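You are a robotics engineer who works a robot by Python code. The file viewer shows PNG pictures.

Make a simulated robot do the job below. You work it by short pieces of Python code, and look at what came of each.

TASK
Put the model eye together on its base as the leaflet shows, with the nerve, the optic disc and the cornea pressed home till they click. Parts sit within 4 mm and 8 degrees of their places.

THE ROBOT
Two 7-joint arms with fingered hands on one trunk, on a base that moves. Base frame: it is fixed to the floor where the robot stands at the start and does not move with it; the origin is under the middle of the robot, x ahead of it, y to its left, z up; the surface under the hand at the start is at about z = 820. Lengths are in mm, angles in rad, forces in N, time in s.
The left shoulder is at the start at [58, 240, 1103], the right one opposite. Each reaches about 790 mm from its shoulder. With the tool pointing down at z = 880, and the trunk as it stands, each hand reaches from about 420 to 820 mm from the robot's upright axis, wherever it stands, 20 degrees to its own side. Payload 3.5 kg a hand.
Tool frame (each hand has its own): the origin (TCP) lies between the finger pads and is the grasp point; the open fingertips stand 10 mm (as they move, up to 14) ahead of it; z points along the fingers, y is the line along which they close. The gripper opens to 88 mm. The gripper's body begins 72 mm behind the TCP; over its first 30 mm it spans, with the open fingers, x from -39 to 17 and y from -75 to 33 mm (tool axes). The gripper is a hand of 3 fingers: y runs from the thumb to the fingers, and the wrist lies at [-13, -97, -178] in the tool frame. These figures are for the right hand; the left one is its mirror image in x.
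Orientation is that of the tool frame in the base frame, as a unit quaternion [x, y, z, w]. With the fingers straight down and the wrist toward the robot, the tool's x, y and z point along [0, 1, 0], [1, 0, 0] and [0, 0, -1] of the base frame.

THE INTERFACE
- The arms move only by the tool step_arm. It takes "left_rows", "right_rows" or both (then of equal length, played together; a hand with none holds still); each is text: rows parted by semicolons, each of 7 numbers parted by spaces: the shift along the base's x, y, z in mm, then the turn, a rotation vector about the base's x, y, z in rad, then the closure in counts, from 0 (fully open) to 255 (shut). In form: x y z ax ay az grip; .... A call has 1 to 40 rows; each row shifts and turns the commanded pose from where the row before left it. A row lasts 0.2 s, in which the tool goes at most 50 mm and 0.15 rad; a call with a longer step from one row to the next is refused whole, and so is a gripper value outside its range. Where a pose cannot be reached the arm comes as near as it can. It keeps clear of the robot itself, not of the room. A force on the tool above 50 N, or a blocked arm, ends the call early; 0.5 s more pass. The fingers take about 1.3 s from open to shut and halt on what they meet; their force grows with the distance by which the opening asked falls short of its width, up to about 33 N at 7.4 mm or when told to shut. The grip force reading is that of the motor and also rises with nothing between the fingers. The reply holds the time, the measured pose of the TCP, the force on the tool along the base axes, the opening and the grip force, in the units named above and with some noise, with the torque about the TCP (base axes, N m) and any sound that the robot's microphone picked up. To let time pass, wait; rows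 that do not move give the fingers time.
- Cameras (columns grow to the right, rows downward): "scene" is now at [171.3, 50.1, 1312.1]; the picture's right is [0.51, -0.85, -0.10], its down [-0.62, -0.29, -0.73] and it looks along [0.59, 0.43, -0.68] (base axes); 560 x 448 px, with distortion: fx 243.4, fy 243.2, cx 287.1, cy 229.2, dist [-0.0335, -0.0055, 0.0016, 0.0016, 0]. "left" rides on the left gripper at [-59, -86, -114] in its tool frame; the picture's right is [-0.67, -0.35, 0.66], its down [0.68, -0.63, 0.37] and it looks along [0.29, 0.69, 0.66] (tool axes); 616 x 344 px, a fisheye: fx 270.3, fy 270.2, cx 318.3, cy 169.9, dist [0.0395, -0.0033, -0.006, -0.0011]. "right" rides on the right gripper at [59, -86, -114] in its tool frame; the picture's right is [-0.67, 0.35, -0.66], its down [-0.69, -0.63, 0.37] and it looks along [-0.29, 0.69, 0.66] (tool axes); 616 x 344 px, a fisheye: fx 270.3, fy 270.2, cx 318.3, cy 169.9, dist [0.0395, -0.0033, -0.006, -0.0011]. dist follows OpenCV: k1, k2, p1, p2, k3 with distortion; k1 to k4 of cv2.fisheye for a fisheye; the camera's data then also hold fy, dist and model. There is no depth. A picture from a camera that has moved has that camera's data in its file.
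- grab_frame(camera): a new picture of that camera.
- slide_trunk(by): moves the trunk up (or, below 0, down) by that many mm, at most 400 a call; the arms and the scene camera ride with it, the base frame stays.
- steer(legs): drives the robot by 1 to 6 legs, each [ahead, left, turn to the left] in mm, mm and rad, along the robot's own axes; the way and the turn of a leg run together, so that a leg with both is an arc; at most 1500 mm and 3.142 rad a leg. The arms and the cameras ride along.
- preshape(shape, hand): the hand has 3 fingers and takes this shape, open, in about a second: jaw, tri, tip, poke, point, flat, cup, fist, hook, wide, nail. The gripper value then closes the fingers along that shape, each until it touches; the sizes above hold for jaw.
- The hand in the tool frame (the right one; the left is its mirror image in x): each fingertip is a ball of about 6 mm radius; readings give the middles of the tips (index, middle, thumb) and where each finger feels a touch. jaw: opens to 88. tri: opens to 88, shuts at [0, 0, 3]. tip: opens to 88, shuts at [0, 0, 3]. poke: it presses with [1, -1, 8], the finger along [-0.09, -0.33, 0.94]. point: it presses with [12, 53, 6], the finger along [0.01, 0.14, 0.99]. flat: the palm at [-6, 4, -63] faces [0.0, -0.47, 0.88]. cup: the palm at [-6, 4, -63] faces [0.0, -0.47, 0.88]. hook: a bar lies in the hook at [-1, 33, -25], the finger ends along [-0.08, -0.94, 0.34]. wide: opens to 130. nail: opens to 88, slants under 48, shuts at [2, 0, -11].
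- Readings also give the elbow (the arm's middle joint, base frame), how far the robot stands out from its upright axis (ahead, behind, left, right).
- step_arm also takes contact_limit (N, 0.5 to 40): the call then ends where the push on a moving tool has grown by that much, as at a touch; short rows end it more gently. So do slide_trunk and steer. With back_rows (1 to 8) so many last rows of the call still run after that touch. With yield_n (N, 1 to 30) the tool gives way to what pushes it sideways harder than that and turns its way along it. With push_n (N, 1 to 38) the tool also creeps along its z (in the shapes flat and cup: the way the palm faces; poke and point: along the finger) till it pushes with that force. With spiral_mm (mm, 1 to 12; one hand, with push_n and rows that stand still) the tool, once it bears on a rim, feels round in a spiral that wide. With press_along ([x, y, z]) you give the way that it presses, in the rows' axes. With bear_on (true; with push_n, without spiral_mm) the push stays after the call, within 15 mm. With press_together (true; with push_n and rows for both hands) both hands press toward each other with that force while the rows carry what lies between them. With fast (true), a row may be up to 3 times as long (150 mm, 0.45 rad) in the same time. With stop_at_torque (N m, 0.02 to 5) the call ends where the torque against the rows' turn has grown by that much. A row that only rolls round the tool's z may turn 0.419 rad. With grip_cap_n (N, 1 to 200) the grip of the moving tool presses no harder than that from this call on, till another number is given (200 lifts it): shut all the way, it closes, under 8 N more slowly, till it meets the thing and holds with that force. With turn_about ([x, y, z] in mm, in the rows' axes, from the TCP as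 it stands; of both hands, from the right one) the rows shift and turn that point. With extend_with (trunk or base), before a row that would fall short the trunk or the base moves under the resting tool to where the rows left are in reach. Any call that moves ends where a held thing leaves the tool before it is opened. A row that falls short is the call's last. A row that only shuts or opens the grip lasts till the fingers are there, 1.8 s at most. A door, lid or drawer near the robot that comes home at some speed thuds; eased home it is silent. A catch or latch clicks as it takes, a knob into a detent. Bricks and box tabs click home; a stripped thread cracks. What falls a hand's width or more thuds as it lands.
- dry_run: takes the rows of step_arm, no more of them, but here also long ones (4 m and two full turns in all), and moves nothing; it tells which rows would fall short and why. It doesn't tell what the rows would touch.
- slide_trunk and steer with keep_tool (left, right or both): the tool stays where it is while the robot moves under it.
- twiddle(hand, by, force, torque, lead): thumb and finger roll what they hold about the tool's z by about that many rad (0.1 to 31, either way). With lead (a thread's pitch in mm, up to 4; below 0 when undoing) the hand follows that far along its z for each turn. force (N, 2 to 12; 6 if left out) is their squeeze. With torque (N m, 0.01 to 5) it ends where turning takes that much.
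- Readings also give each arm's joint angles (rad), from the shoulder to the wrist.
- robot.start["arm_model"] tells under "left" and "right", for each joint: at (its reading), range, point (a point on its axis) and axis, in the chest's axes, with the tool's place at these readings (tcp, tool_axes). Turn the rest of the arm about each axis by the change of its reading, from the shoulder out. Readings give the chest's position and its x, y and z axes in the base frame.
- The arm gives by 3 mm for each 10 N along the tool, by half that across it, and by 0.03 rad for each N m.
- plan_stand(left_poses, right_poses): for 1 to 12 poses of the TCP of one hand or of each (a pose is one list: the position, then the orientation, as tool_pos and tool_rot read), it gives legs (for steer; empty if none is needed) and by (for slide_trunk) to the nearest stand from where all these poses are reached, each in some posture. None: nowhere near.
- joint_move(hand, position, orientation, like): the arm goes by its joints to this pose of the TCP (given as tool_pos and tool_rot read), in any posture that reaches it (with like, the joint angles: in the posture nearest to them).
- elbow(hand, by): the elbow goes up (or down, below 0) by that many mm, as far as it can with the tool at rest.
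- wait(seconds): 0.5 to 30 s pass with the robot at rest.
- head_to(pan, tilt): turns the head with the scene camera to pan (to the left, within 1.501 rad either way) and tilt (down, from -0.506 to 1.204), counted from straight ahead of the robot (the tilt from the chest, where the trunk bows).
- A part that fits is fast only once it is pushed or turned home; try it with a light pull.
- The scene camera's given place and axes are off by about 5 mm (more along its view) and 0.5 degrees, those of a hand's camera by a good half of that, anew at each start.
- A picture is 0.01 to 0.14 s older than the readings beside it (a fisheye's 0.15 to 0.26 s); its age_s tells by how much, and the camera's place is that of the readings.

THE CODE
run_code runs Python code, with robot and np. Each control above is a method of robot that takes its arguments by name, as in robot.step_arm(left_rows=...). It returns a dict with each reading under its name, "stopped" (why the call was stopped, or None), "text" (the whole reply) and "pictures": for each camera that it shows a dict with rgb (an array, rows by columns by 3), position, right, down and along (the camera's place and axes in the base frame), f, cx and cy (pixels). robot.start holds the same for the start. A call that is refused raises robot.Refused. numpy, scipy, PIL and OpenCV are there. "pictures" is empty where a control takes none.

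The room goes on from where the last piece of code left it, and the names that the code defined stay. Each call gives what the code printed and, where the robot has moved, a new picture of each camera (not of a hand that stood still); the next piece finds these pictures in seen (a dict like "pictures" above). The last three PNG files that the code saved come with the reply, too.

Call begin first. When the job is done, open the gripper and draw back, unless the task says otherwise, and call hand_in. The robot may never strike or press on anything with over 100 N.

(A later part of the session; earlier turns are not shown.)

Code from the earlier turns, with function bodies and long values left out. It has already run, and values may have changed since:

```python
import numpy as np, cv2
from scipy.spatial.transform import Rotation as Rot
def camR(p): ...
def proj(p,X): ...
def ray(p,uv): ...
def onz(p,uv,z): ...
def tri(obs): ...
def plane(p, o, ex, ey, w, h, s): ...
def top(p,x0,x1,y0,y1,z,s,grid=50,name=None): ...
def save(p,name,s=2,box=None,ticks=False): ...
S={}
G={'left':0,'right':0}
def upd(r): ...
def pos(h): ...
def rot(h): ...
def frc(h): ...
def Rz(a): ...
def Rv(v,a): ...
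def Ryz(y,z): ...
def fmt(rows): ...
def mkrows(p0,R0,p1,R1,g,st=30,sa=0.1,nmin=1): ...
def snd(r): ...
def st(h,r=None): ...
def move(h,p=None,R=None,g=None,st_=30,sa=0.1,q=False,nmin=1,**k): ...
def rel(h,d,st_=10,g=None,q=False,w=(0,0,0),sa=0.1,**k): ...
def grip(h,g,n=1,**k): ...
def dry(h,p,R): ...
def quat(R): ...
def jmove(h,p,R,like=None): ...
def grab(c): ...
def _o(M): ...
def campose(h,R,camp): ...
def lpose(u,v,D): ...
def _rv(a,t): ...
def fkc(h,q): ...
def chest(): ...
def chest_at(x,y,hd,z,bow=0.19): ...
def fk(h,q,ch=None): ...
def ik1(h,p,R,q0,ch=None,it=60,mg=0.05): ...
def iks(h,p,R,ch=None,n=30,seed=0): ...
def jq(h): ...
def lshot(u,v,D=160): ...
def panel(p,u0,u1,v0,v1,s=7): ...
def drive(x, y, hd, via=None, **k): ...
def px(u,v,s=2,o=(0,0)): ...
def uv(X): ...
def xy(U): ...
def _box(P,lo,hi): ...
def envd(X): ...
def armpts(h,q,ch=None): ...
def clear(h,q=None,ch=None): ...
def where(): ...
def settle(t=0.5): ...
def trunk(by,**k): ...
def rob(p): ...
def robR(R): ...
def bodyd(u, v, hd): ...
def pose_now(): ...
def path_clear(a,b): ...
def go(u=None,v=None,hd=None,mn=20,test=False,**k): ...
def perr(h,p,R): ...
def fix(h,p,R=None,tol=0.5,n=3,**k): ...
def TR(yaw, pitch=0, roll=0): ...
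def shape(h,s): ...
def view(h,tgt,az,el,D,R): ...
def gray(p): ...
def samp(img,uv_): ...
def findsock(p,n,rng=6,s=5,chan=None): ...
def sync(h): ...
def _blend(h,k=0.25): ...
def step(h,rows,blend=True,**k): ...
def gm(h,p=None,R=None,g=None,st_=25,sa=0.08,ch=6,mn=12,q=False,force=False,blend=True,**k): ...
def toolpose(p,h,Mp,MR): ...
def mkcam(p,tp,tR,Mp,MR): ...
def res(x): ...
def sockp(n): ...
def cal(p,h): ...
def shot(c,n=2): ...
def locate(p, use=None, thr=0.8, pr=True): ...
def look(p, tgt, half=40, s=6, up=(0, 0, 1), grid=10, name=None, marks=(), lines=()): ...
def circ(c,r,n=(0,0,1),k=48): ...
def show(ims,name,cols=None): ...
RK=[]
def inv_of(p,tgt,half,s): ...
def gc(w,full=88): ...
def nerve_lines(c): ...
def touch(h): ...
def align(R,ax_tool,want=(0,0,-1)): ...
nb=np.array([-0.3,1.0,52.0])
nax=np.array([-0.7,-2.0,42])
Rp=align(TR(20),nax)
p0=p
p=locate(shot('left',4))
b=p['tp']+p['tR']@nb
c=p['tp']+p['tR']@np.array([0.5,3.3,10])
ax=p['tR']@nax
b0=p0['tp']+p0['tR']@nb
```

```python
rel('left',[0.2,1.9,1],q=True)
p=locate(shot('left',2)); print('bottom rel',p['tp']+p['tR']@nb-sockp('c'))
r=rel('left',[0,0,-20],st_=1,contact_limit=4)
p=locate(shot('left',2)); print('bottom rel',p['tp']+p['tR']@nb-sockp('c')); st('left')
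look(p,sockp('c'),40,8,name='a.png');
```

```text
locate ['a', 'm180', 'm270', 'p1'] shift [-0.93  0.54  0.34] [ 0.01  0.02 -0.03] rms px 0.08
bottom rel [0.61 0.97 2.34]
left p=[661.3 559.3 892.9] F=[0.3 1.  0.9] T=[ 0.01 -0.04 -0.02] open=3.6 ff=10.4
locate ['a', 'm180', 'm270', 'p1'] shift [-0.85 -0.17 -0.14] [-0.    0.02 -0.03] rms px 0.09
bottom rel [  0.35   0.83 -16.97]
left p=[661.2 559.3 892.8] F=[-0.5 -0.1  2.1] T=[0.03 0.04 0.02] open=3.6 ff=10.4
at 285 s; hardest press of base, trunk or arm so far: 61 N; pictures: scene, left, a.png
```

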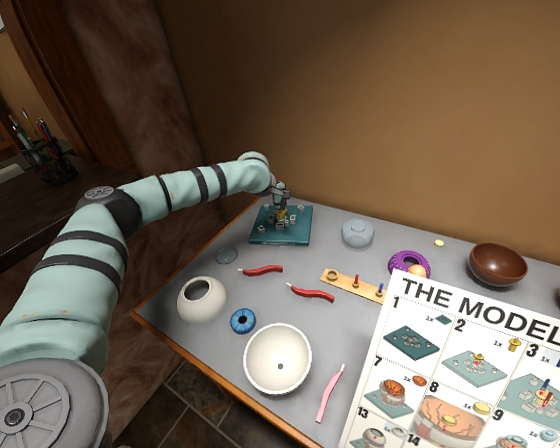

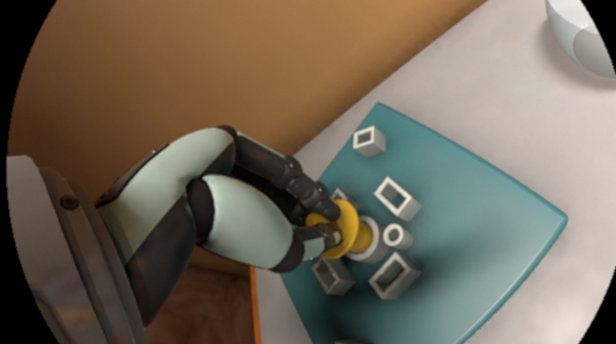

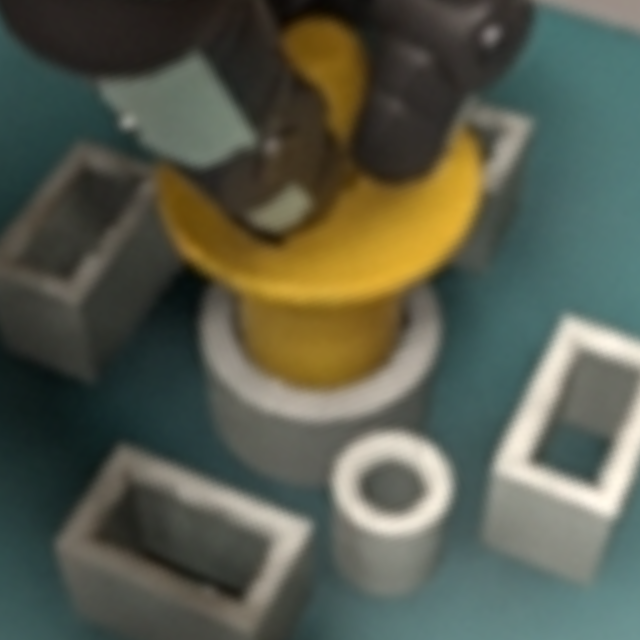

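```python
def press(h,n,d=(0,0,-1),fmax=22):
    for i in range(n):
        r=step(h,[list(d)+[0,0,0,G[h]],[0]*6+[G[h]],[0]*6+[G[h]]]); st(h,r)
        extra=[l for l in r['text'].split('\n') if not l.startswith(('left_','right_','time','trunk','robot x','stands','chest','head'))]
        if extra: print('    ',extra)
        if r['stopped'] or any('click' in l for l in extra): return True
        if np.linalg.norm(frc(h))>fmax: return False
press('left',12)
```

```text
left p=[661.3 559.  892.7] F=[-0.8  0.   4.3] T=[ 0.02 -0.02 -0.01] open=2.0 ff=15.0
     ["left joints allow a turn about the tool's z of: [1.222, -1.571]", 'hardest press of base, trunk or arm so far: 61 N', 'stops so far: 1']
left p=[660.8 558.6 892.3] F=[-1.9 -0.7  3.6] T=[-0.03 -0.02 -0.03] open=1.7 ff=14.7
     ["left joints allow a turn about the tool's z of: [1.222, -1.571]", 'hardest press of base, trunk or arm so far: 61 N', 'stops so far: 1']
left p=[660.9 557.5 892.1] F=[-3.6 -0.4  5.1] T=[ 0.    0.03 -0.01] open=1.7 ff=14.7 ['heard: snap']
     ["left joints allow a turn about the tool's z of: [1.222, -1.571]", 'heard: snap', 'hardest press of base, trunk or arm so far: 61 N', 'stops so far: 1']
left p=[660.9 557.5 892.1] F=[-4.  -0.6  6.5] T=[-0.02  0.   -0.03] open=1.7 ff=15.1
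     ["left joints allow a turn about the tool's z of: [1.222, -1.571]", 'hardest press of base, trunk or arm so far: 61 N', 'stops so far: 1']
left p=[661.  557.5 892.1] F=[-4.6 -0.4  7.4] T=[-0.05 -0.02 -0.02] open=1.7 ff=14.8
     ["left joints allow a turn about the tool's z of: [1.222, -1.571]", 'hardest press of base, trunk or arm so far: 61 N', 'stops so far: 1']
left p=[661.  557.5 892. ] F=[-4.8  0.6  9.3] T=[-0.06 -0.05 -0.03] open=1.7 ff=15.1
     ["left joints allow a turn about the tool's z of: [1.222, -1.571]", 'hardest press of base, trunk or arm so far: 61 N', 'stops so far: 1']
left p=[660.4 557.4 892. ] F=[-3.5  0.7 10.4] T=[-0.02 -0.07 -0.02] open=1.7 ff=15.4
     ["left joints allow a turn about the tool's z of: [1.222, -1.571]", 'hardest press of base, trunk or arm so far: 61 N', 'stops so far: 1']
left p=[660.4 557.4 892. ] F=[-2.9 -0.4 15. ] T=[-0.05 -0.06  0.03] open=1.6 ff=14.8
     ["left joints allow a turn about the tool's z of: [1.222, -1.571]", 'hardest press of base, trunk or arm so far: 61 N', 'stops so far: 1']
left p=[660.4 557.4 891.9] F=[-1.2 -0.5 16.8] T=[-0.02 -0.07  0.  ] open=1.6 ff=14.5
     ["left joints allow a turn about the tool's z of: [1.222, -1.571]", 'hardest press of base, trunk or arm so far: 61 N', 'stops so far: 1']
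left p=[660.4 557.3 891.9] F=[-3.9  1.8 18.6] T=[-0.08 -0.04 -0.03] open=1.6 ff=14.6
     ["left joints allow a turn about the tool's z of: [1.222, -1.571]", 'hardest press of base, trunk or arm so far: 61 N', 'stops so far: 1']
left p=[660.4 557.3 891.9] F=[-5.2  1.  19. ] T=[ 0.   -0.07 -0.02] open=1.6 ff=14.9
     ["left joints allow a turn about the tool's z of: [1.222, -1.571]", 'hardest press of base, trunk or arm so far: 61 N', 'stops so far: 1']
left p=[660.4 557.3 891.9] F=[-4.7  1.7 21.3] T=[-0.1  -0.07 -0.03] open=1.7 ff=15.1
     ["left joints allow a turn about the tool's z of: [1.222, -1.571]", 'hardest press of base, trunk or arm so far: 61 N', 'stops so far: 1']
at 294 s; hardest press of base, trunk or arm so far: 61 N; pictures: scene
```

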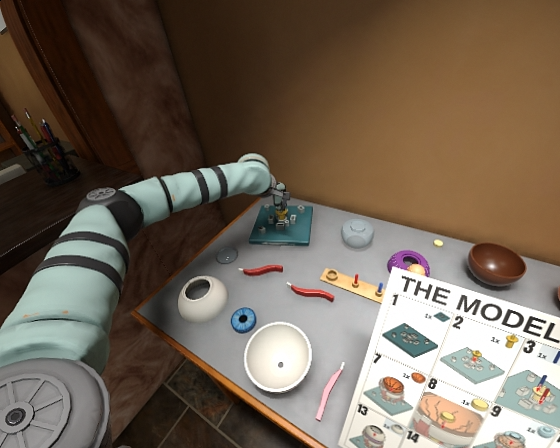

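```python
def snd(r): return [l for l in r['text'].split('\n') if l.lower().startswith('heard')]
def press(h,n,d=(0,0,-1),fmax=22,until=True):
    for i in range(n):
        r=step(h,[list(d)+[0,0,0,G[h]],[0]*6+[G[h]],[0]*6+[G[h]]]); st(h,r)
        if r['stopped'] or (until and snd(r)): return True
        if np.linalg.norm(frc(h))>fmax: return False
rel('left',[0,0,11],st_=3)
press('left',5,(0,0,1),fmax=3.5)
rel('left',[0,0,-1.5]); grip('left',gc(24)); settle(); sync('left')
rel('left',[0,0,40],st_=8)
p=locate(shot('left',4))
C0=sockp('c'); nv=np.array([C0[0],C0[1],882.])
look(p,nv,45,10,name='a.png',lines=[circ(nv,18.3),circ(nv+[0,0,19],4.6)]);
```

```text
left p=[660.6 557.4 892.1] F=[-5.4 -1.4  1.3] T=[-0.03 -0.03 -0.04] open=1.4 ff=15.0
left p=[660.5 557.5 892.2] F=[-3.8 -2.4 -0.6] T=[-0.05  0.02 -0.02] open=1.5 ff=15.0
left p=[660.5 557.4 892.1] F=[-4.4 -2.1  1.8] T=[0.02 0.02 0.  ] open=1.5 ff=14.9
left p=[660.7 557.4 892.6] F=[-0.3  0.2 -0.3] T=[-0.01 -0.03  0.  ] open=25.2 ff=0.2
left p=[662.4 559.4 931.5] F=[-0.1 -0.1 -0.2] T=[ 0.02  0.03 -0.02] open=25.2 ff=0.1
locate ['a', 'm180', 'm270', 'p1'] shift [-0.91  0.74 -0.23] [ 0.02  0.05 -0.05] rms px 0.10
at 300 s; hardest press of base, trunk or arm so far: 61 N; pictures: scene, left, a.png
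```

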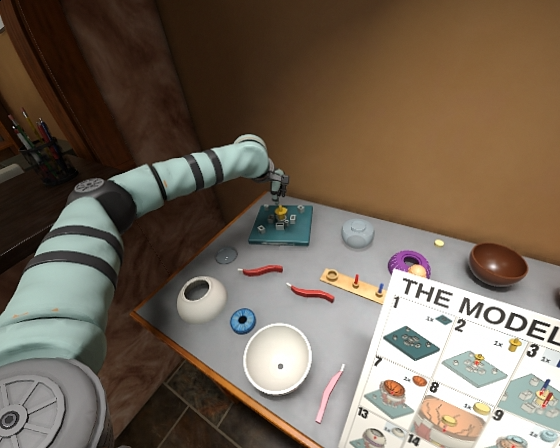

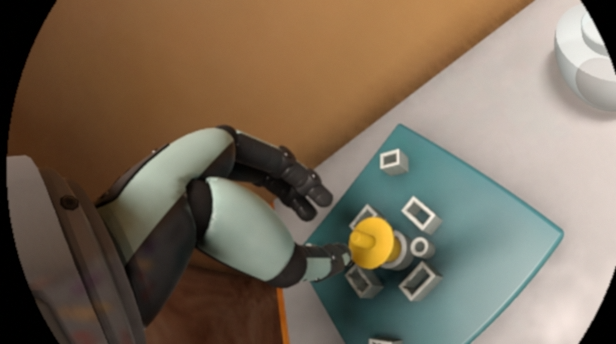

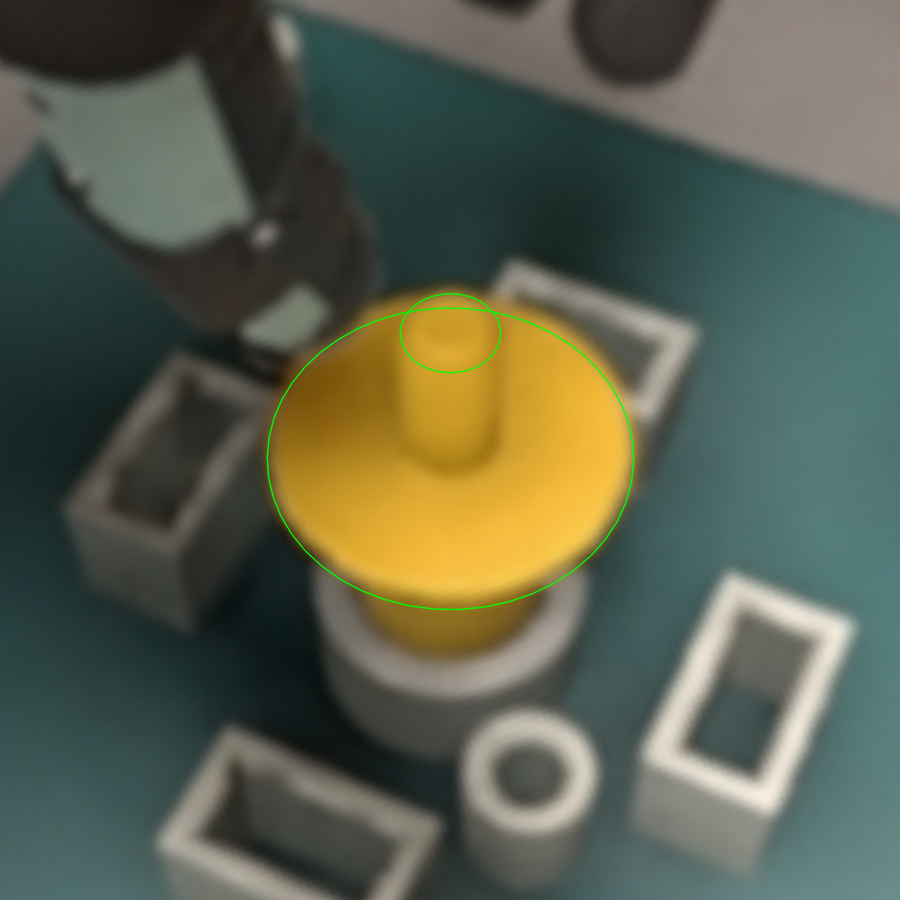

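```python
gm('left',[600,330,960],TR(-15.3),st_=20)
shape('left','tip')
Rv_=TR(-15.3)
VE=np.array([585,213.6,866.5]); AR=np.array([577.5,268.2,866.4])
gm('left',[580,268,915],Rv_,g=gc(18)); 
p=shot('left',4); A3=p
def rod(a,b,r,p):
    a=np.array(a,float);b=np.array(b,float); v=(a+b)/2-p['position']; n=np.cross(b-a,v); n/=np.linalg.norm(n)
    return [np.array([a+n*r,b+n*r]),np.array([a-n*r,b-n*r]),circ(a,r,a-p['position']),circ(b,r,b-p['position'])]
VE0=np.array([583.3,214.5,831.3]); AR0=np.array([576.8,268.1,831.3])
show([look(q,X-[0,0,14],(14,30),10,lines=rod(X,X0,3.2,q)) for X,X0 in((VE,VE0),(AR,AR0)) for q in(RK[0],RK[1],p)],'a.png')
look(p,[591,160,930],90,4,name='b.png');
```

```text
err 2.1 mm 0.3 deg q [ 1.52  1.2  -1.2   1.86  1.58 -1.18  0.99] clr ('leaf', 97) left p=[600.4 330.1 957.9] F=[0.3 0.3 1.5] T=[-0.02  0.   -0.01] open=25.1 ff=0.0
tip 75.0 [[-0.7, 49.3, 1.5], [8.5, -1.8, -37.2], [-0.1, -48.8, 2.9]]
err 1.3 mm 0.3 deg q [ 1.49  1.07 -1.26  1.96  1.38 -1.23  1.27] clr ('leaf', 45) left p=[580.  266.7 915.3] F=[0.5 0.4 0.5] T=[ 0.02 -0.01  0.01] open=21.6 ff=2.1
at 306 s; hardest press of base, trunk or arm so far: 61 N; pictures: scene, left, a.png, b.png
```

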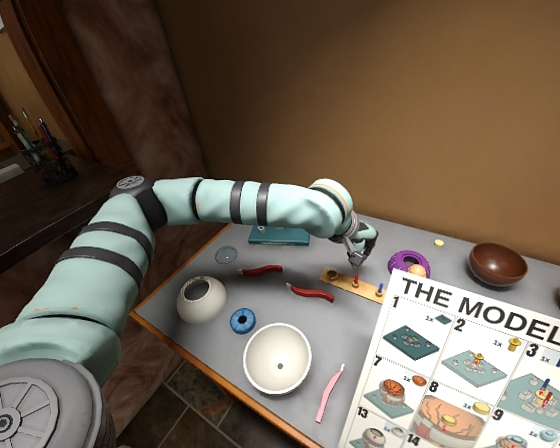

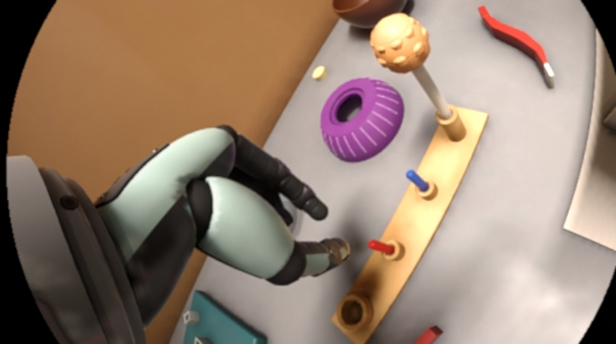

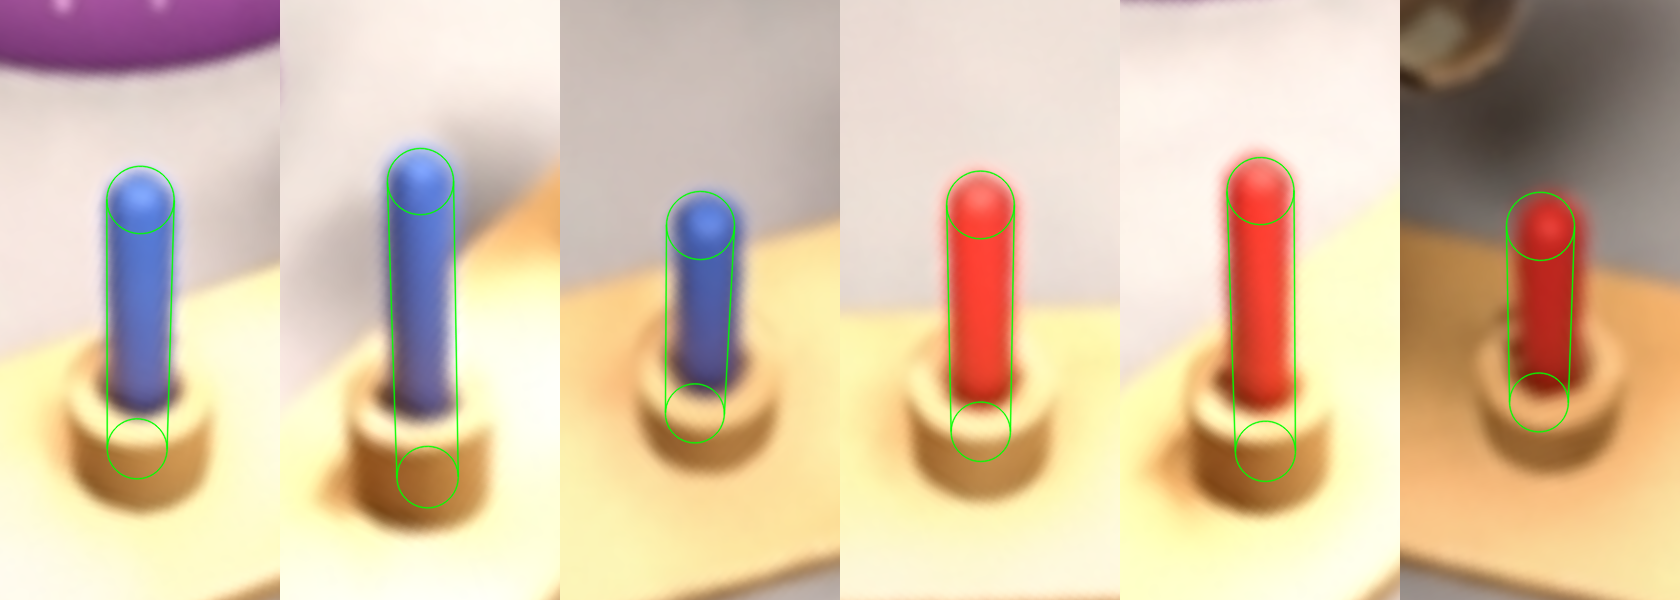

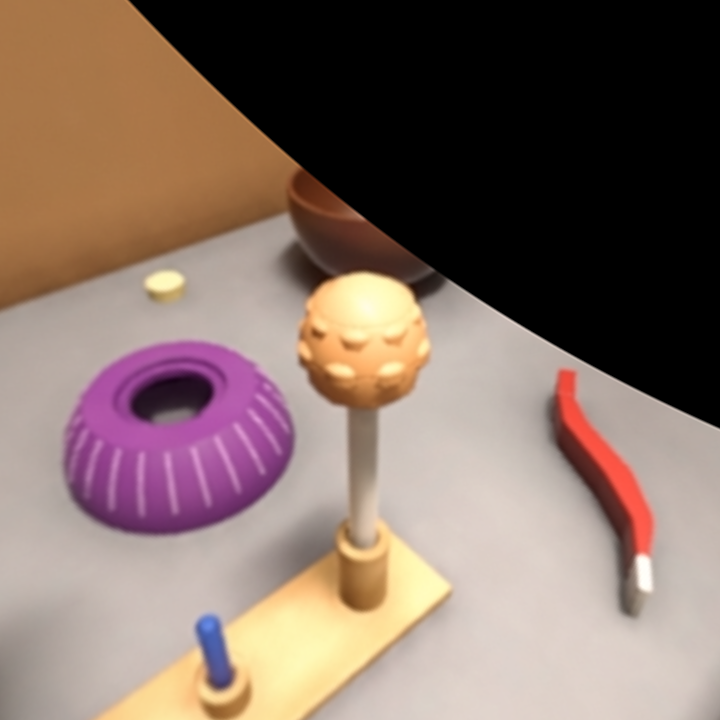

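```python
def pred(h,p,R,n=6):
    q=jq(h); p0,R0=pos(h),rot(h); w=Rot.from_matrix(R@R0.T).as_rotvec(); m={}
    off=p0-fk(h,q)[0]
    for t in np.linspace(0,1,n+1)[1:]:
        q,e=ik1(h,p0+(np.array(p)-p0)*t-off,Rot.from_rotvec(w*t).as_matrix()@R0,q)
        for k,d in clear(h,q).items(): m[k]=min(m.get(k,9999),d)
    return q,e,m
GL=np.array([591.5,159,937.])
for yaw,roll in[(-15.3,0),(-15.3,-15),(-15.3,-22),(-25,-15)]:
    R=TR(yaw,0,roll); t=VE+[0,0,-2]
    q,e,m=pred('left',t,R); X,r=armpts('left',q); d=envd(X)['leaf']-r
    print(yaw,roll,q,round(e,4),m,d.round(),'gland in tool',R.T@(GL-t))
```

```text
-15.3 0 [ 1.44  0.88 -1.31  1.89  1.22 -1.26  1.41] 0.0011 {'ledge': 147, 'lwall': 392, 'bwall': 282, 'leaf': 42, 'table': 113} [265. 245. 235. 236. 247. 268. 239. 194. 152. 112.  78.  55.  93. 120.  49.] gland in tool [-50.95  20.68 -72.5 ]
-15.3 -15 [ 1.34  0.95 -1.23  1.84  1.31 -0.99  1.24] 0.0011 {'ledge': 143, 'lwall': 388, 'bwall': 274, 'leaf': 48, 'table': 107} [265. 250. 246. 252. 268. 294. 267. 225. 186. 150. 120.  99. 122. 141.  60.] gland in tool [-67.98  20.68 -56.84]
-15.3 -22 [ 1.29  0.97 -1.2   1.81  1.4  -0.87  1.13] 0.0001 {'ledge': 140, 'lwall': 387, 'bwall': 268, 'leaf': 50, 'table': 102} [265. 252. 249. 258. 276. 302. 277. 237. 200. 166. 139. 121. 136. 152.  71.] gland in tool [-74.4   20.68 -48.13]
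-25 -15 [ 1.34  0.95 -1.22  1.77  1.49 -0.91  0.9 ] 0.0002 {'ledge': 142, 'lwall': 388, 'bwall': 264, 'leaf': 50, 'table': 107} [265. 250. 246. 252. 268. 293. 268. 228. 191. 159. 133. 116. 134. 150.  70.] gland in tool [-63.91  28.97 -57.93]
at 306 s; hardest press of base, trunk or arm so far: 61 N; pictures: none, as the robot has not moved
```

```python
Rv_=TR(-15.3,0,-12); PT=np.array([0,0,3.])
gv=np.array([584.6,213.5,862.0])
gm('left',gv+[0,0,30]-Rv_@PT,Rv_,st_=15)
gm('left',gv-Rv_@PT,Rv_,st_=5,contact_limit=4)
p=shot('left',4); tips=np.array(S['left_fingertips']); print(tips, p['tp']+p['tR']@PT-gv)
T3=[p['tp']+p['tR']@t for t in tips[[0,2]]]
look(p,gv,30,12,name='a.png',lines=rod(VE,VE0,3.2,p)+[np.array(T3)],marks=[p['tp']+p['tR']@PT]);
```

```text
err 1.3 mm 0.4 deg q [ 1.41  0.96 -1.22  1.89  1.36 -1.09  1.28] clr ('leaf', 41) left p=[584.7 215.2 894.3] F=[-0.6 -0.6  0.8] T=[ 0.   -0.02 -0.02] open=18.5 ff=0.1
err 1.3 mm 0.4 deg q [ 1.35  0.93 -1.24  1.86  1.28 -1.05  1.28] clr ('leaf', 56) left p=[584.4 214.4 863.7] F=[0.5 0.5 0.3] T=[-0.01 -0.01  0.04] open=18.5 ff=0.0
[[  0.   14.3   2.7]
 [  7.3  -2.4 -38.9]
 [  0.2 -14.8   2.4]] [-1.15 -0.02 -1.16]
at 310 s; hardest press of base, trunk or arm so far: 61 N; pictures: scene, left, a.png
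```

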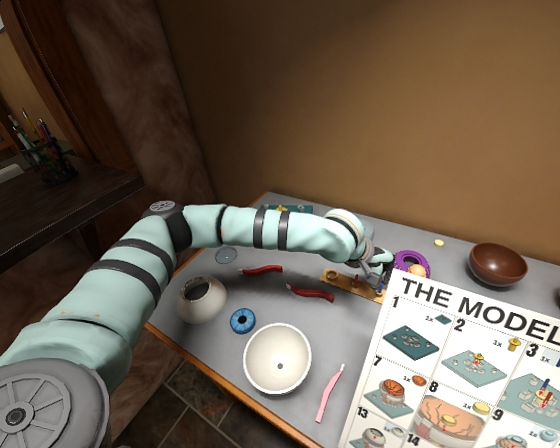

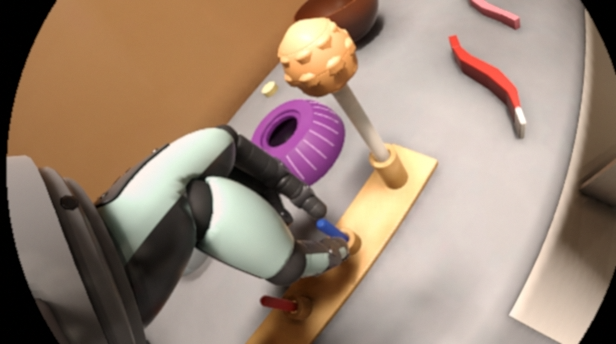

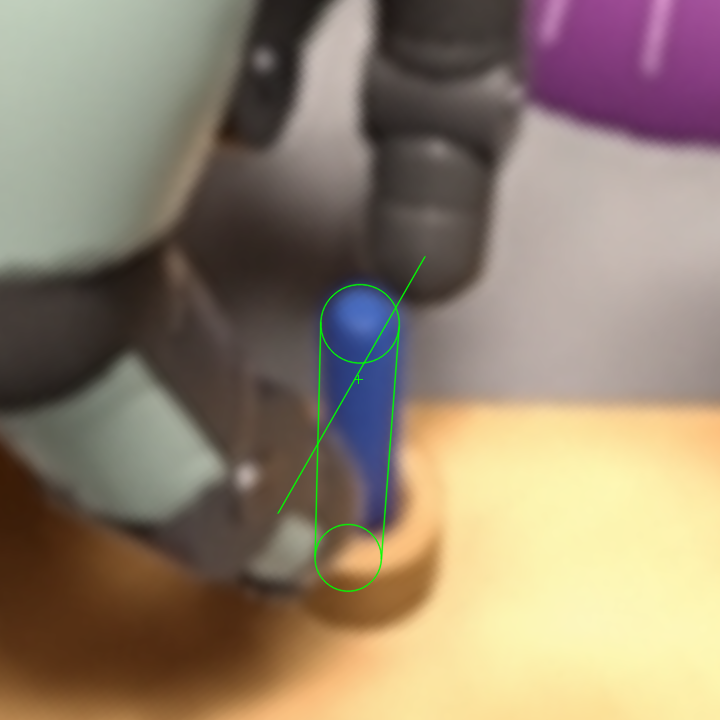

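```python
rel('left',[0.7,-0.4,0.7],q=True)
grip('left',228); grip('left',255,grip_cap_n=5); settle(); print(touch('left')); st('left')
pg=shot('left',3)
rel('left',[0,0,22],st_=3); settle(); print(touch('left'))
p=shot('left',4)
def inh(p,a): return p['tp']+p['tR']@np.array(a,float)
up_t=Rv_.T@np.array([0,0,1.])
show([look(q,inh(q,PT)-[0,0,12],30,12,lines=rod(inh(q,PT+4.5*up_t),inh(q,PT-31*up_t),3.2,q)) for q in(pg,p)],'a.png')
```

```text
left p=[585.1 214.2 864.1] F=[-0.3 -0.9 -0.3] T=[-0.01 -0.02  0.  ] open=10.3 ff=0.0
left p=[585.1 214.2 864. ] F=[ 0.6  0.1 -0.3] T=[-0.01 -0.02 -0.03] open=4.5 ff=5.0
['left_fingertips: [[-1.1, 7.4, 3.3], [6.9, -2.9, -45.8], [0.3, -8.0, 2.6]]', 'left_touch: [[-1.5, 2.7, 2.8], -, [-0.2, -3.7, 1.2]]']
left p=[585.1 214.2 864. ] F=[0.2 0.5 0.3] T=[0.   0.01 0.01] open=4.2 ff=5.3
left p=[585.  215.1 886.4] F=[-0.6  0.3  0.6] T=[-0.03  0.01 -0.02] open=4.2 ff=4.7
['left_fingertips: [[-1.1, 7.4, 3.3], [6.4, -2.4, -47.6], [0.3, -8.0, 2.6]]', 'left_touch: [[-1.6, 3.1, 3.0], -, [0.4, -4.8, 1.7]]']
at 317 s; hardest press of base, trunk or arm so far: 61 N; pictures: scene, left, a.png
```

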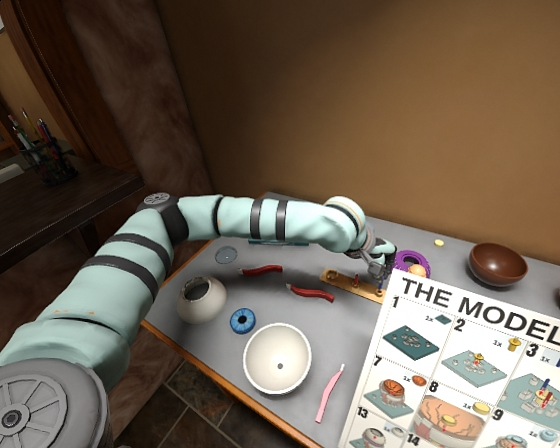

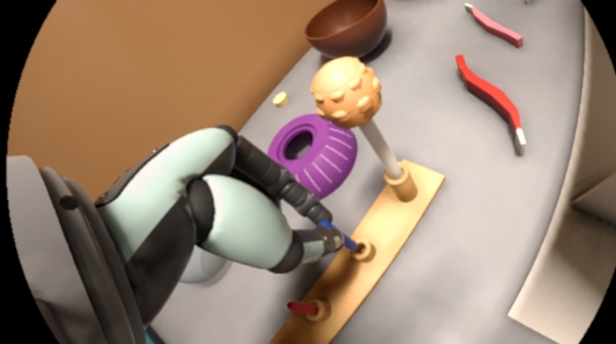

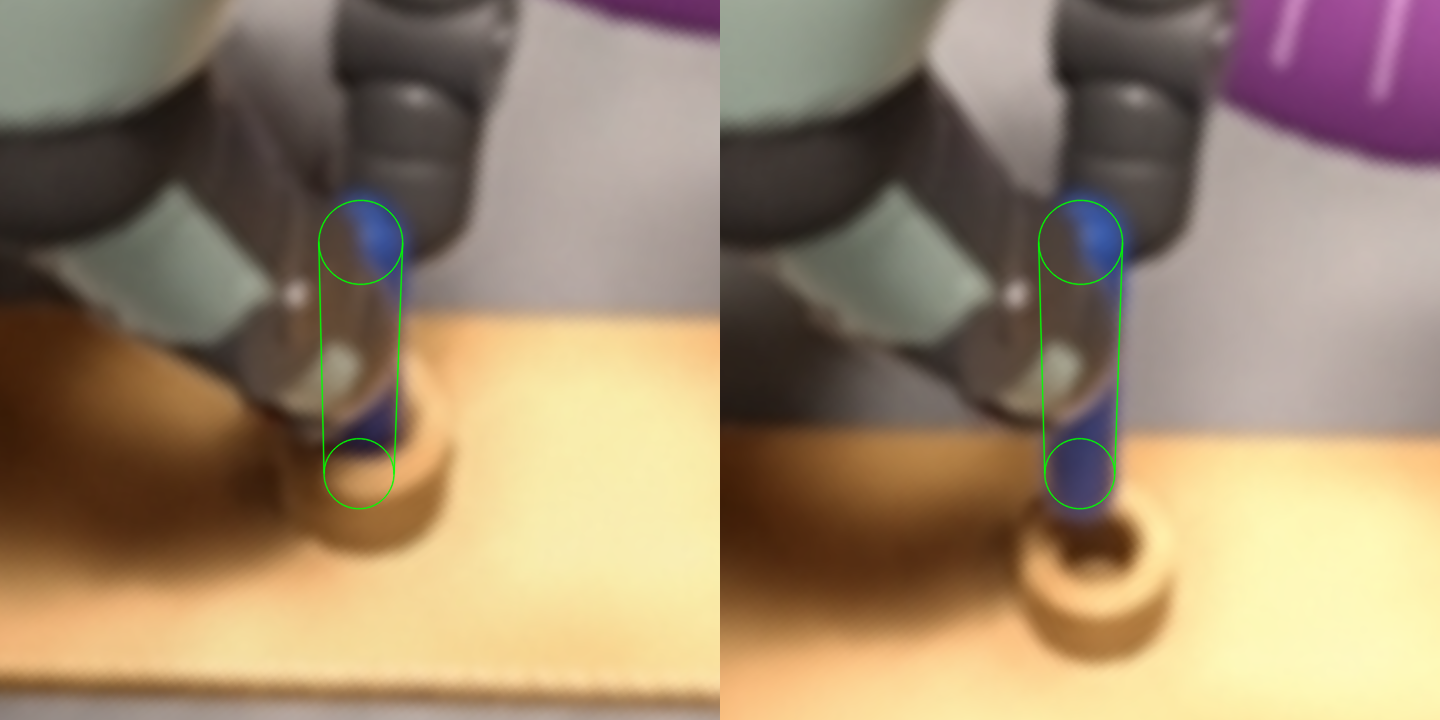

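```python
rel('left',[0,0,30],st_=10,q=True)
tip_t=PT-34.2*up_t+Rv_.T@np.array([-0.8,-0.35,0])
gm('left',[600,400,945],Rv_,st_=20)
gm('left',sockp('v')+[0,0,55]-Rv_@tip_t,Rv_,st_=20)
p=locate(shot('left',2))
gm('left',sockp('v')+[0,0,22]-Rv_@tip_t,Rv_,st_=5,contact_limit=3)
p=locate(shot('left',4)); print(inh(p,tip_t)-sockp('v'))
look(p,sockp('v')+[0,0,15],40,10,name='a.png',lines=rod(inh(p,PT+4.5*up_t),inh(p,tip_t+3.2*up_t),3.2,p)+[circ(sockp('v'),4),circ(sockp('v'),7)]);
```

```text
err 2.0 mm 0.1 deg q [ 1.33  1.32 -1.08  1.68  1.91 -1.01  0.55] clr ('ledge', 91) left p=[601.5 401.3 944.6] F=[-0.4  0.9  1. ] T=[0.03 0.03 0.  ] open=4.2 ff=5.0
err 1.1 mm 0.3 deg q [ 1.45  0.98 -0.91  0.47  2.31 -1.47 -0.24] clr ('ledge', 124) left p=[670.5 584.5 948.9] F=[ 0.3  0.4 -0.8] T=[-0.01  0.01  0.04] open=4.2 ff=4.9
locate ['a', 'm0', 'm90', 'm180', 'm270', 'p1', 'g'] shift [-0.13  0.17  0.38] [ 0.05  0.01 -0.01] rms px 0.13
err 1.3 mm 0.1 deg q [ 1.4   0.96 -0.89  0.47  2.3  -1.42 -0.28] clr ('ledge', 118) left p=[670.1 584.7 918.2] F=[0.3 0.7 0.4] T=[ 0.01 -0.01  0.01] open=4.2 ff=5.3
locate ['a', 'm90', 'm180', 'm270', 'p1', 'g'] shift [-0.57 -0.78  0.49] [ 0.02  0.02 -0.02] rms px 0.10
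[-0.74 -0.63 24.23]
at 329 s; hardest press of base, trunk or arm so far: 61 N; pictures: scene, left, a.png
```

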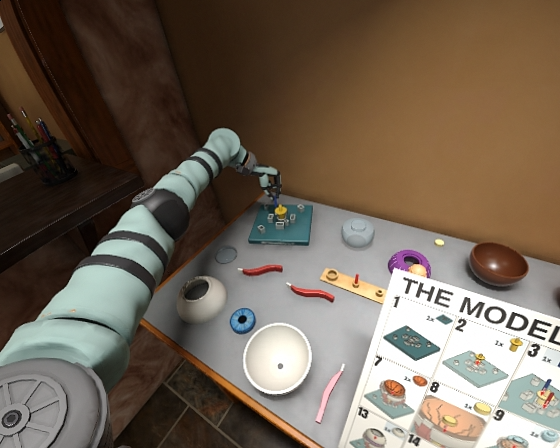

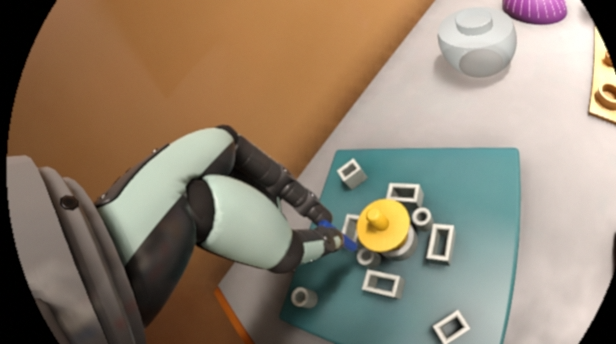

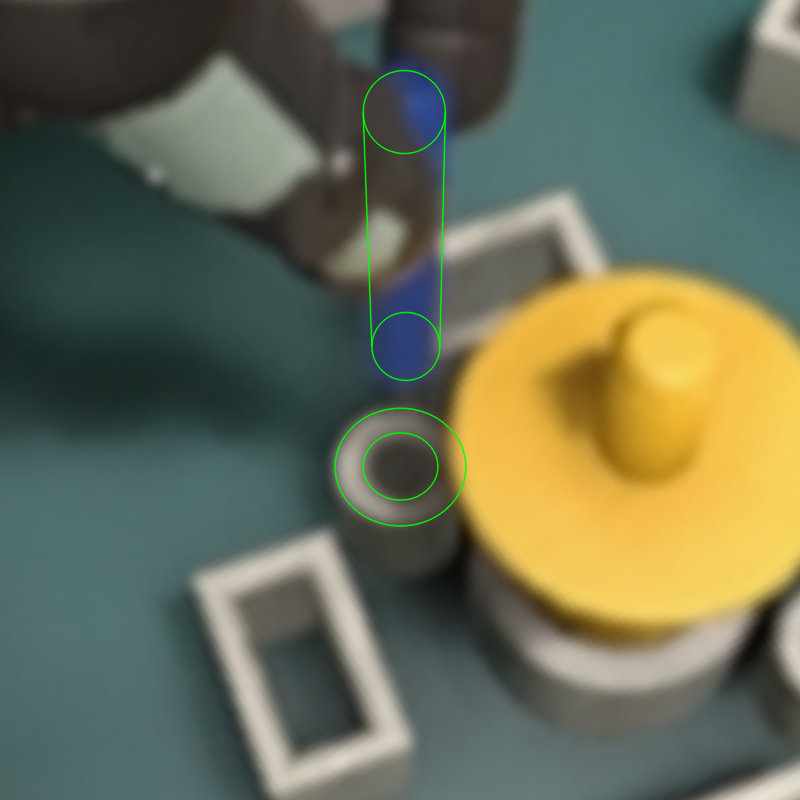

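```python
def servo(h,pt,tgt,tol=0.45,n=3,use=None,**k):
    for i in range(n):
        p=locate(shot(h,2),use=use,pr=False); d=np.array(tgt)-inh(p,pt); print('servo off',-d)
        if np.linalg.norm(d[:2])<tol and abs(d[2])<1.2: break
        rel(h,d,st_=5,q=True,**k)
    else:
        p=locate(shot(h,2),use=use,pr=False); print('servo off',inh(p,pt)-tgt)
    return p
rel('left',[0.7,0.6,-20],st_=4,contact_limit=3,q=True)
p=servo('left',tip_t,sockp('v')+[0,0,2])
im1=look(p,sockp('v')+[0,0,5],25,12)
r=rel('left',[0,0,-11],st_=1,contact_limit=2.5)
p=locate(shot('left',4)); print(inh(p,tip_t)-sockp('v')); 
show([im1,look(p,sockp('v')+[0,0,5],25,12)],'a.png')
```

```text
servo off [-0.05  0.86  1.43]
servo off [-0.64  0.04  0.21]
servo off [-0.86 -0.03 -0.05]
servo off [ 0.92  0.07 -0.28]
left p=[670.8 584.8 884.9] F=[ 0.5 -0.8  0.9] T=[0.02 0.01 0.  ] open=4.1 ff=5.4
locate ['a', 'm90', 'm180', 'm270', 'p1', 'g'] shift [ 0.31 -0.27  0.78] [ 0.06 -0.01 -0.05] rms px 0.12
[ 0.18 -0.15 -8.88]
at 338 s; hardest press of base, trunk or arm so far: 61 N; pictures: scene, left, a.png
```

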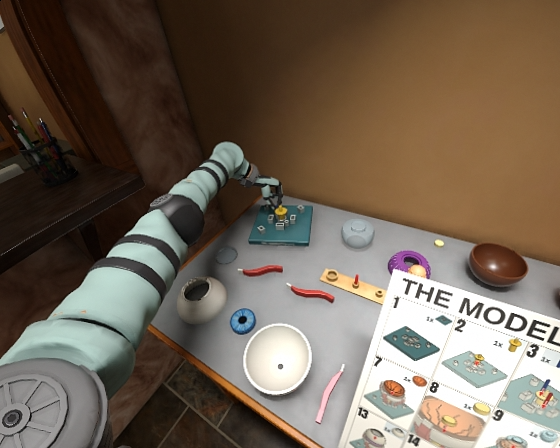

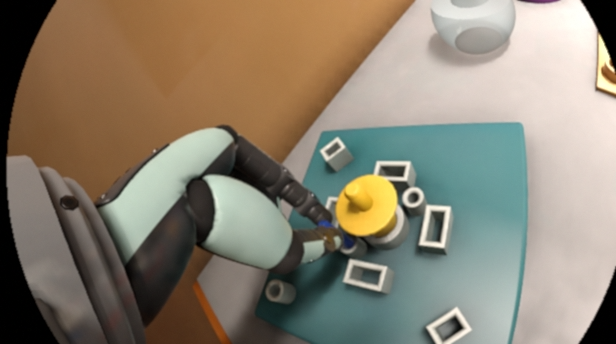

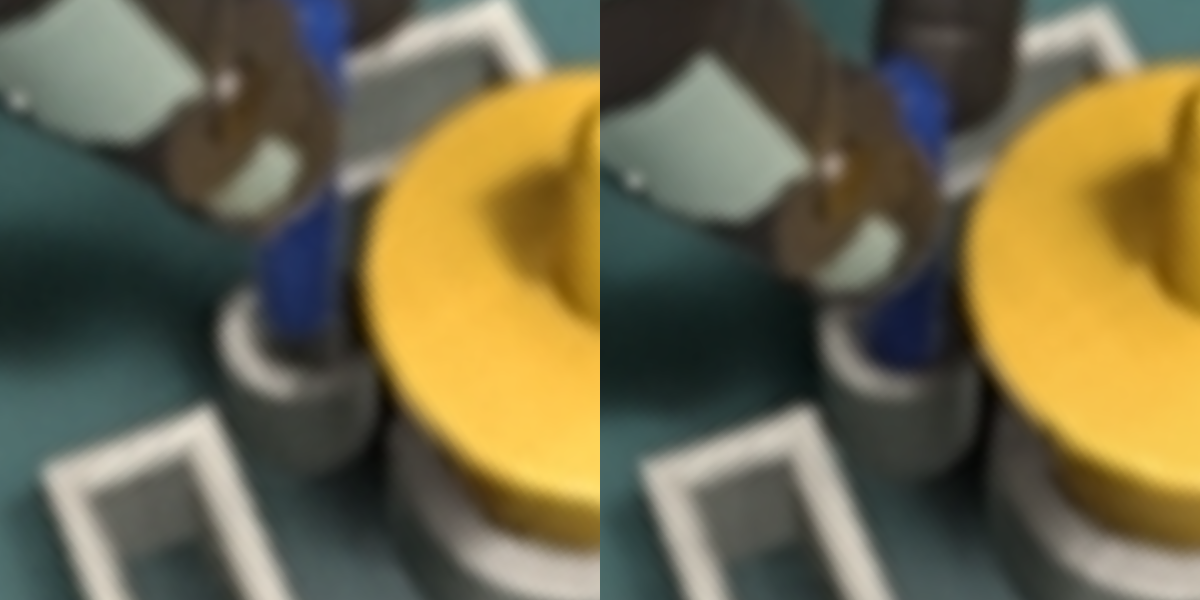

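```python
r=rel('left',[0,0,-7],st_=1,contact_limit=2.5)
p=locate(shot('left',2)); print(inh(p,tip_t)-sockp('v'))
grip('left',gc(15)); settle()
rel('left',[0,0,45],st_=5)
p=locate(shot('left',4)); v=sockp('v')
look(p,v+[0,0,10],35,10,name='a.png',lines=rod(v+[0,0,22.5],v+[0,0,-12.6],3.2,p));
```

```text
left p=[671.2 583.6 878.9] F=[-1.  -0.4  0.6] T=[ 0.01  0.02 -0.01] open=4.1 ff=5.0
locate ['a', 'm90', 'm180', 'm270', 'p1', 'g'] shift [-0.27 -0.46  0.5 ] [ 0.09 -0.   -0.04] rms px 0.15
[  0.26  -0.66 -15.03]
left p=[671.4 583.7 879. ] F=[-0.5  0.1 -0.7] T=[0.01 0.02 0.01] open=15.0 ff=0.2
left p=[672.  584.8 923.1] F=[ 1.3  0.5 -0.9] T=[ 0.02  0.   -0.04] open=15.1 ff=0.0
locate ['a', 'm90', 'm180', 'm270', 'p1', 'g'] shift [-0.46  0.07  0.59] [ 0.04  0.01 -0.02] rms px 0.10
at 344 s; hardest press of base, trunk or arm so far: 61 N; pictures: scene, left, a.png
```

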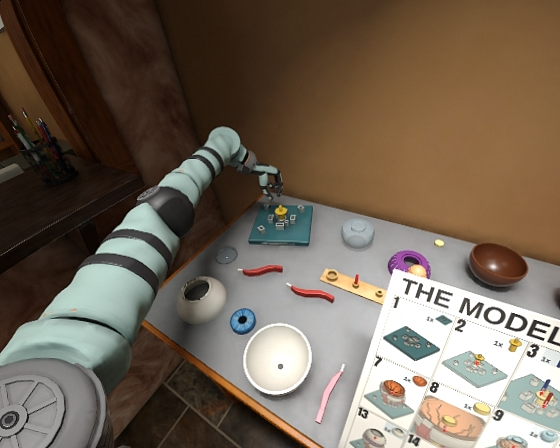

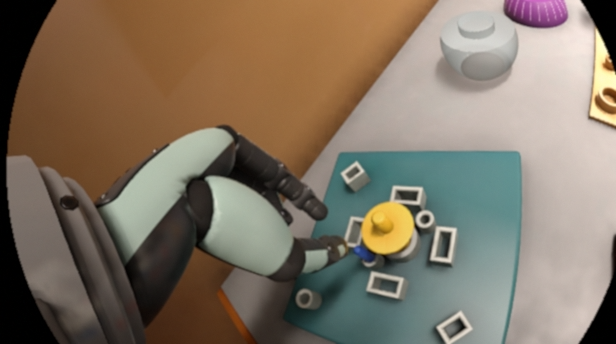

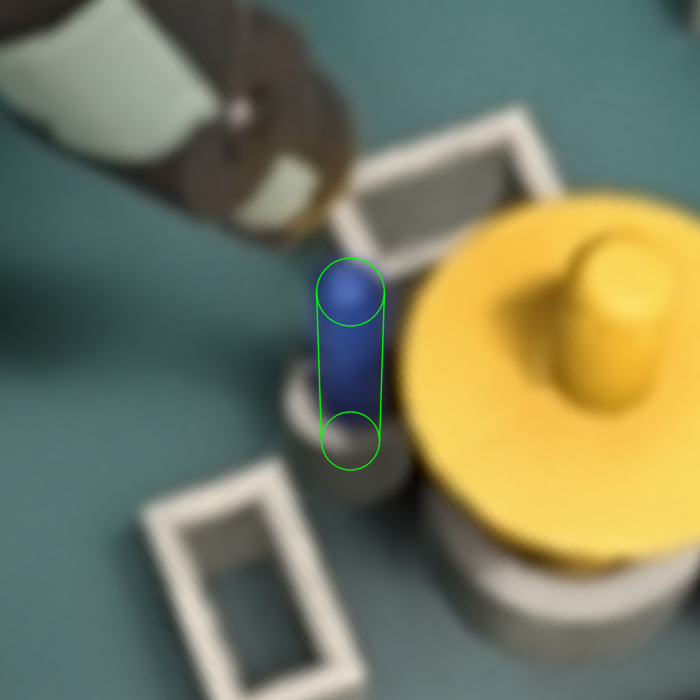

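```python
Ra=TR(-15.3,0,0); up_t=Ra.T@np.array([0,0,1.])
ga=np.array([577.6,267.6,862.0])
gm('left',[620,450,950],Ra,st_=20,g=gc(18),q=True)
gm('left',ga+[0,0,45]-Ra@PT,Ra,st_=20)
gm('left',ga-Ra@PT,Ra,st_=5,contact_limit=4)
p=shot('left',4); tips=np.array(S['left_fingertips']); print(tips, inh(p,PT)-ga)
look(p,ga,30,12,name='a.png',lines=rod(AR,AR0,3.2,p)+[np.array([inh(p,[0,14,3]),inh(p,[0,-14,3])])],marks=[inh(p,PT)]);
```

```text
big joint change [ 1.42  0.93 -0.87  0.41  2.29 -1.45 -0.3 ] [ 1.33  1.29 -1.05  1.43  1.93 -1.08  0.3 ]
err 3.1 mm 0.5 deg q [ 1.36  1.32 -1.09  1.61  1.79 -1.08  0.51] clr ('ledge', 96) left p=[618.8 450.5 952.8] F=[ 0.6 -0.1 -0.2] T=[-0.02  0.01 -0.04] open=18.2 ff=0.1
err 1.9 mm 0.4 deg q [ 1.45  1.06 -1.23  1.97  1.37 -1.25  1.27] clr ('leaf', 46) left p=[577.6 265.7 909.8] F=[-0.6 -0.1 -0.7] T=[ 0.    0.   -0.02] open=18.2 ff=0.1
err 0.8 mm 0.4 deg q [ 1.36  1.02 -1.25  1.94  1.24 -1.19  1.27] clr ('leaf', 65) left p=[577.  268.1 865. ] F=[-0.3 -0.4 -0.3] T=[-0.01 -0.02  0.  ] open=18.2 ff=0.0
[[ -0.3  14.9   3.7]
 [  7.1  -3.4 -40.2]
 [ -0.2 -15.7   2.2]] [-1.03  0.58  0.11]
at 354 s; hardest press of base, trunk or arm so far: 61 N; pictures: scene, left, a.png
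```

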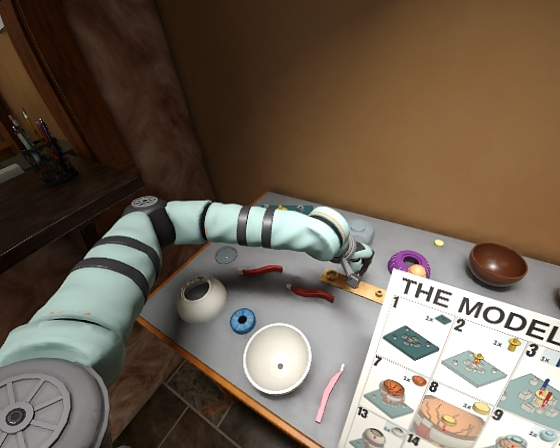

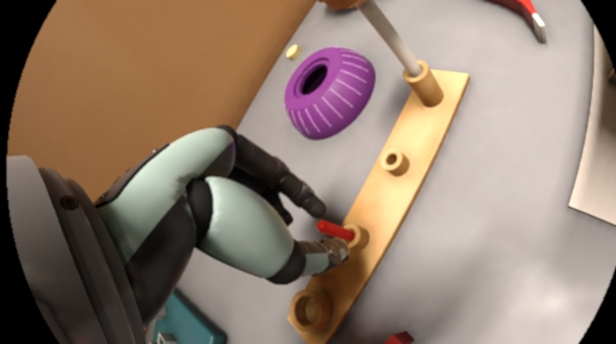

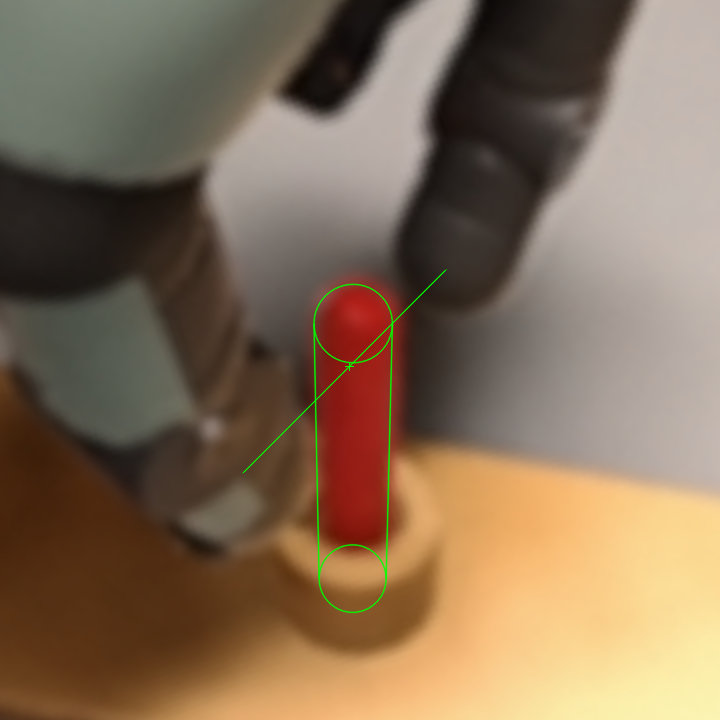

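```python
rel('left',[1.2,-0.5,0],q=True)
grip('left',228); grip('left',255,grip_cap_n=5); settle(); print(touch('left')); st('left')
rel('left',[0,0,22],st_=3); settle(); print(touch('left'))
p=shot('left',4)
im0=look(p,inh(p,PT)-[0,0,12],25,12,lines=rod(inh(p,PT+4.5*up_t),inh(p,PT-31*up_t),3.2,p))
if S['left_opening']>2.5:
    rel('left',[0,0,30],st_=10,q=True)
    tip_t=PT-34.2*up_t+Ra.T@np.array([-0.6,-0.3,0])
    gm('left',[600,400,945],Ra,st_=20,q=True)
    gm('left',sockp('a')+[0,0,50]-Ra@tip_t,Ra,st_=20)
    gm('left',sockp('a')+[0,0,6]-Ra@tip_t,Ra,st_=5,contact_limit=3)
    p=servo('left',tip_t,sockp('a')+[0,0,4],n=1)
    show([im0,look(p,sockp('a')+[0,0,15],25,12,lines=rod(inh(p,PT+4.5*up_t),inh(p,tip_t+3.2*up_t),3.2,p)+[circ(sockp('a'),4),circ(sockp('a'),7)])],'a.png')
```

```text
left p=[579.2 267.2 864.8] F=[ 0.3 -0.3 -0.3] T=[-0.03 -0.01 -0.04] open=10.1 ff=2.7
left p=[579.3 267.2 864.7] F=[1.1 0.1 0.1] T=[-0.02  0.    0.01] open=11.2 ff=3.0
['left_fingertips: [[-0.5, 8.0, 3.7], [6.6, -3.0, -43.4], [0.4, -9.0, 1.5]]', 'left_touch: [[0.5, 2.8, 1.5], -, [1.4, -2.0, 1.8]]']
left p=[579.3 267.2 864.7] F=[ 0.4 -0.2  0.2] T=[ 0.   -0.01  0.04] open=9.7 ff=2.8
left p=[578.5 268.  885.2] F=[0.3 0.1 0.1] T=[0.01 0.03 0.01] open=9.7 ff=3.8
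['left_fingertips: [[-0.5, 8.0, 3.7], [6.6, -3.0, -43.4], [0.4, -9.0, 1.5]]', 'left_touch: [[-0.1, 3.5, 1.4], -, [0.8, -2.3, 1.8]]']
left p=[643.5 502.5 943.7] F=[-0.4  0.6  0.5] T=[ 0.02  0.01 -0.01] open=0.0 ff=4.8 STOP:stopped in row 6 (left hand): the held thing left the tool; the commanded pose is now the measured one
Traceback (most recent call last):
  File "code53", line 11, in <module>
    gm('left',sockp('a')+[0,0,50]-Ra@tip_t,Ra,st_=20)
    ~~^^^^^^^^^^^^^^^^^^^^^^^^^^^^^^^^^^^^^^^^^^^^^^^
Exception: stopped
at 366 s; hardest press of base, trunk or arm so far: 61 N; pictures: scene, left
```

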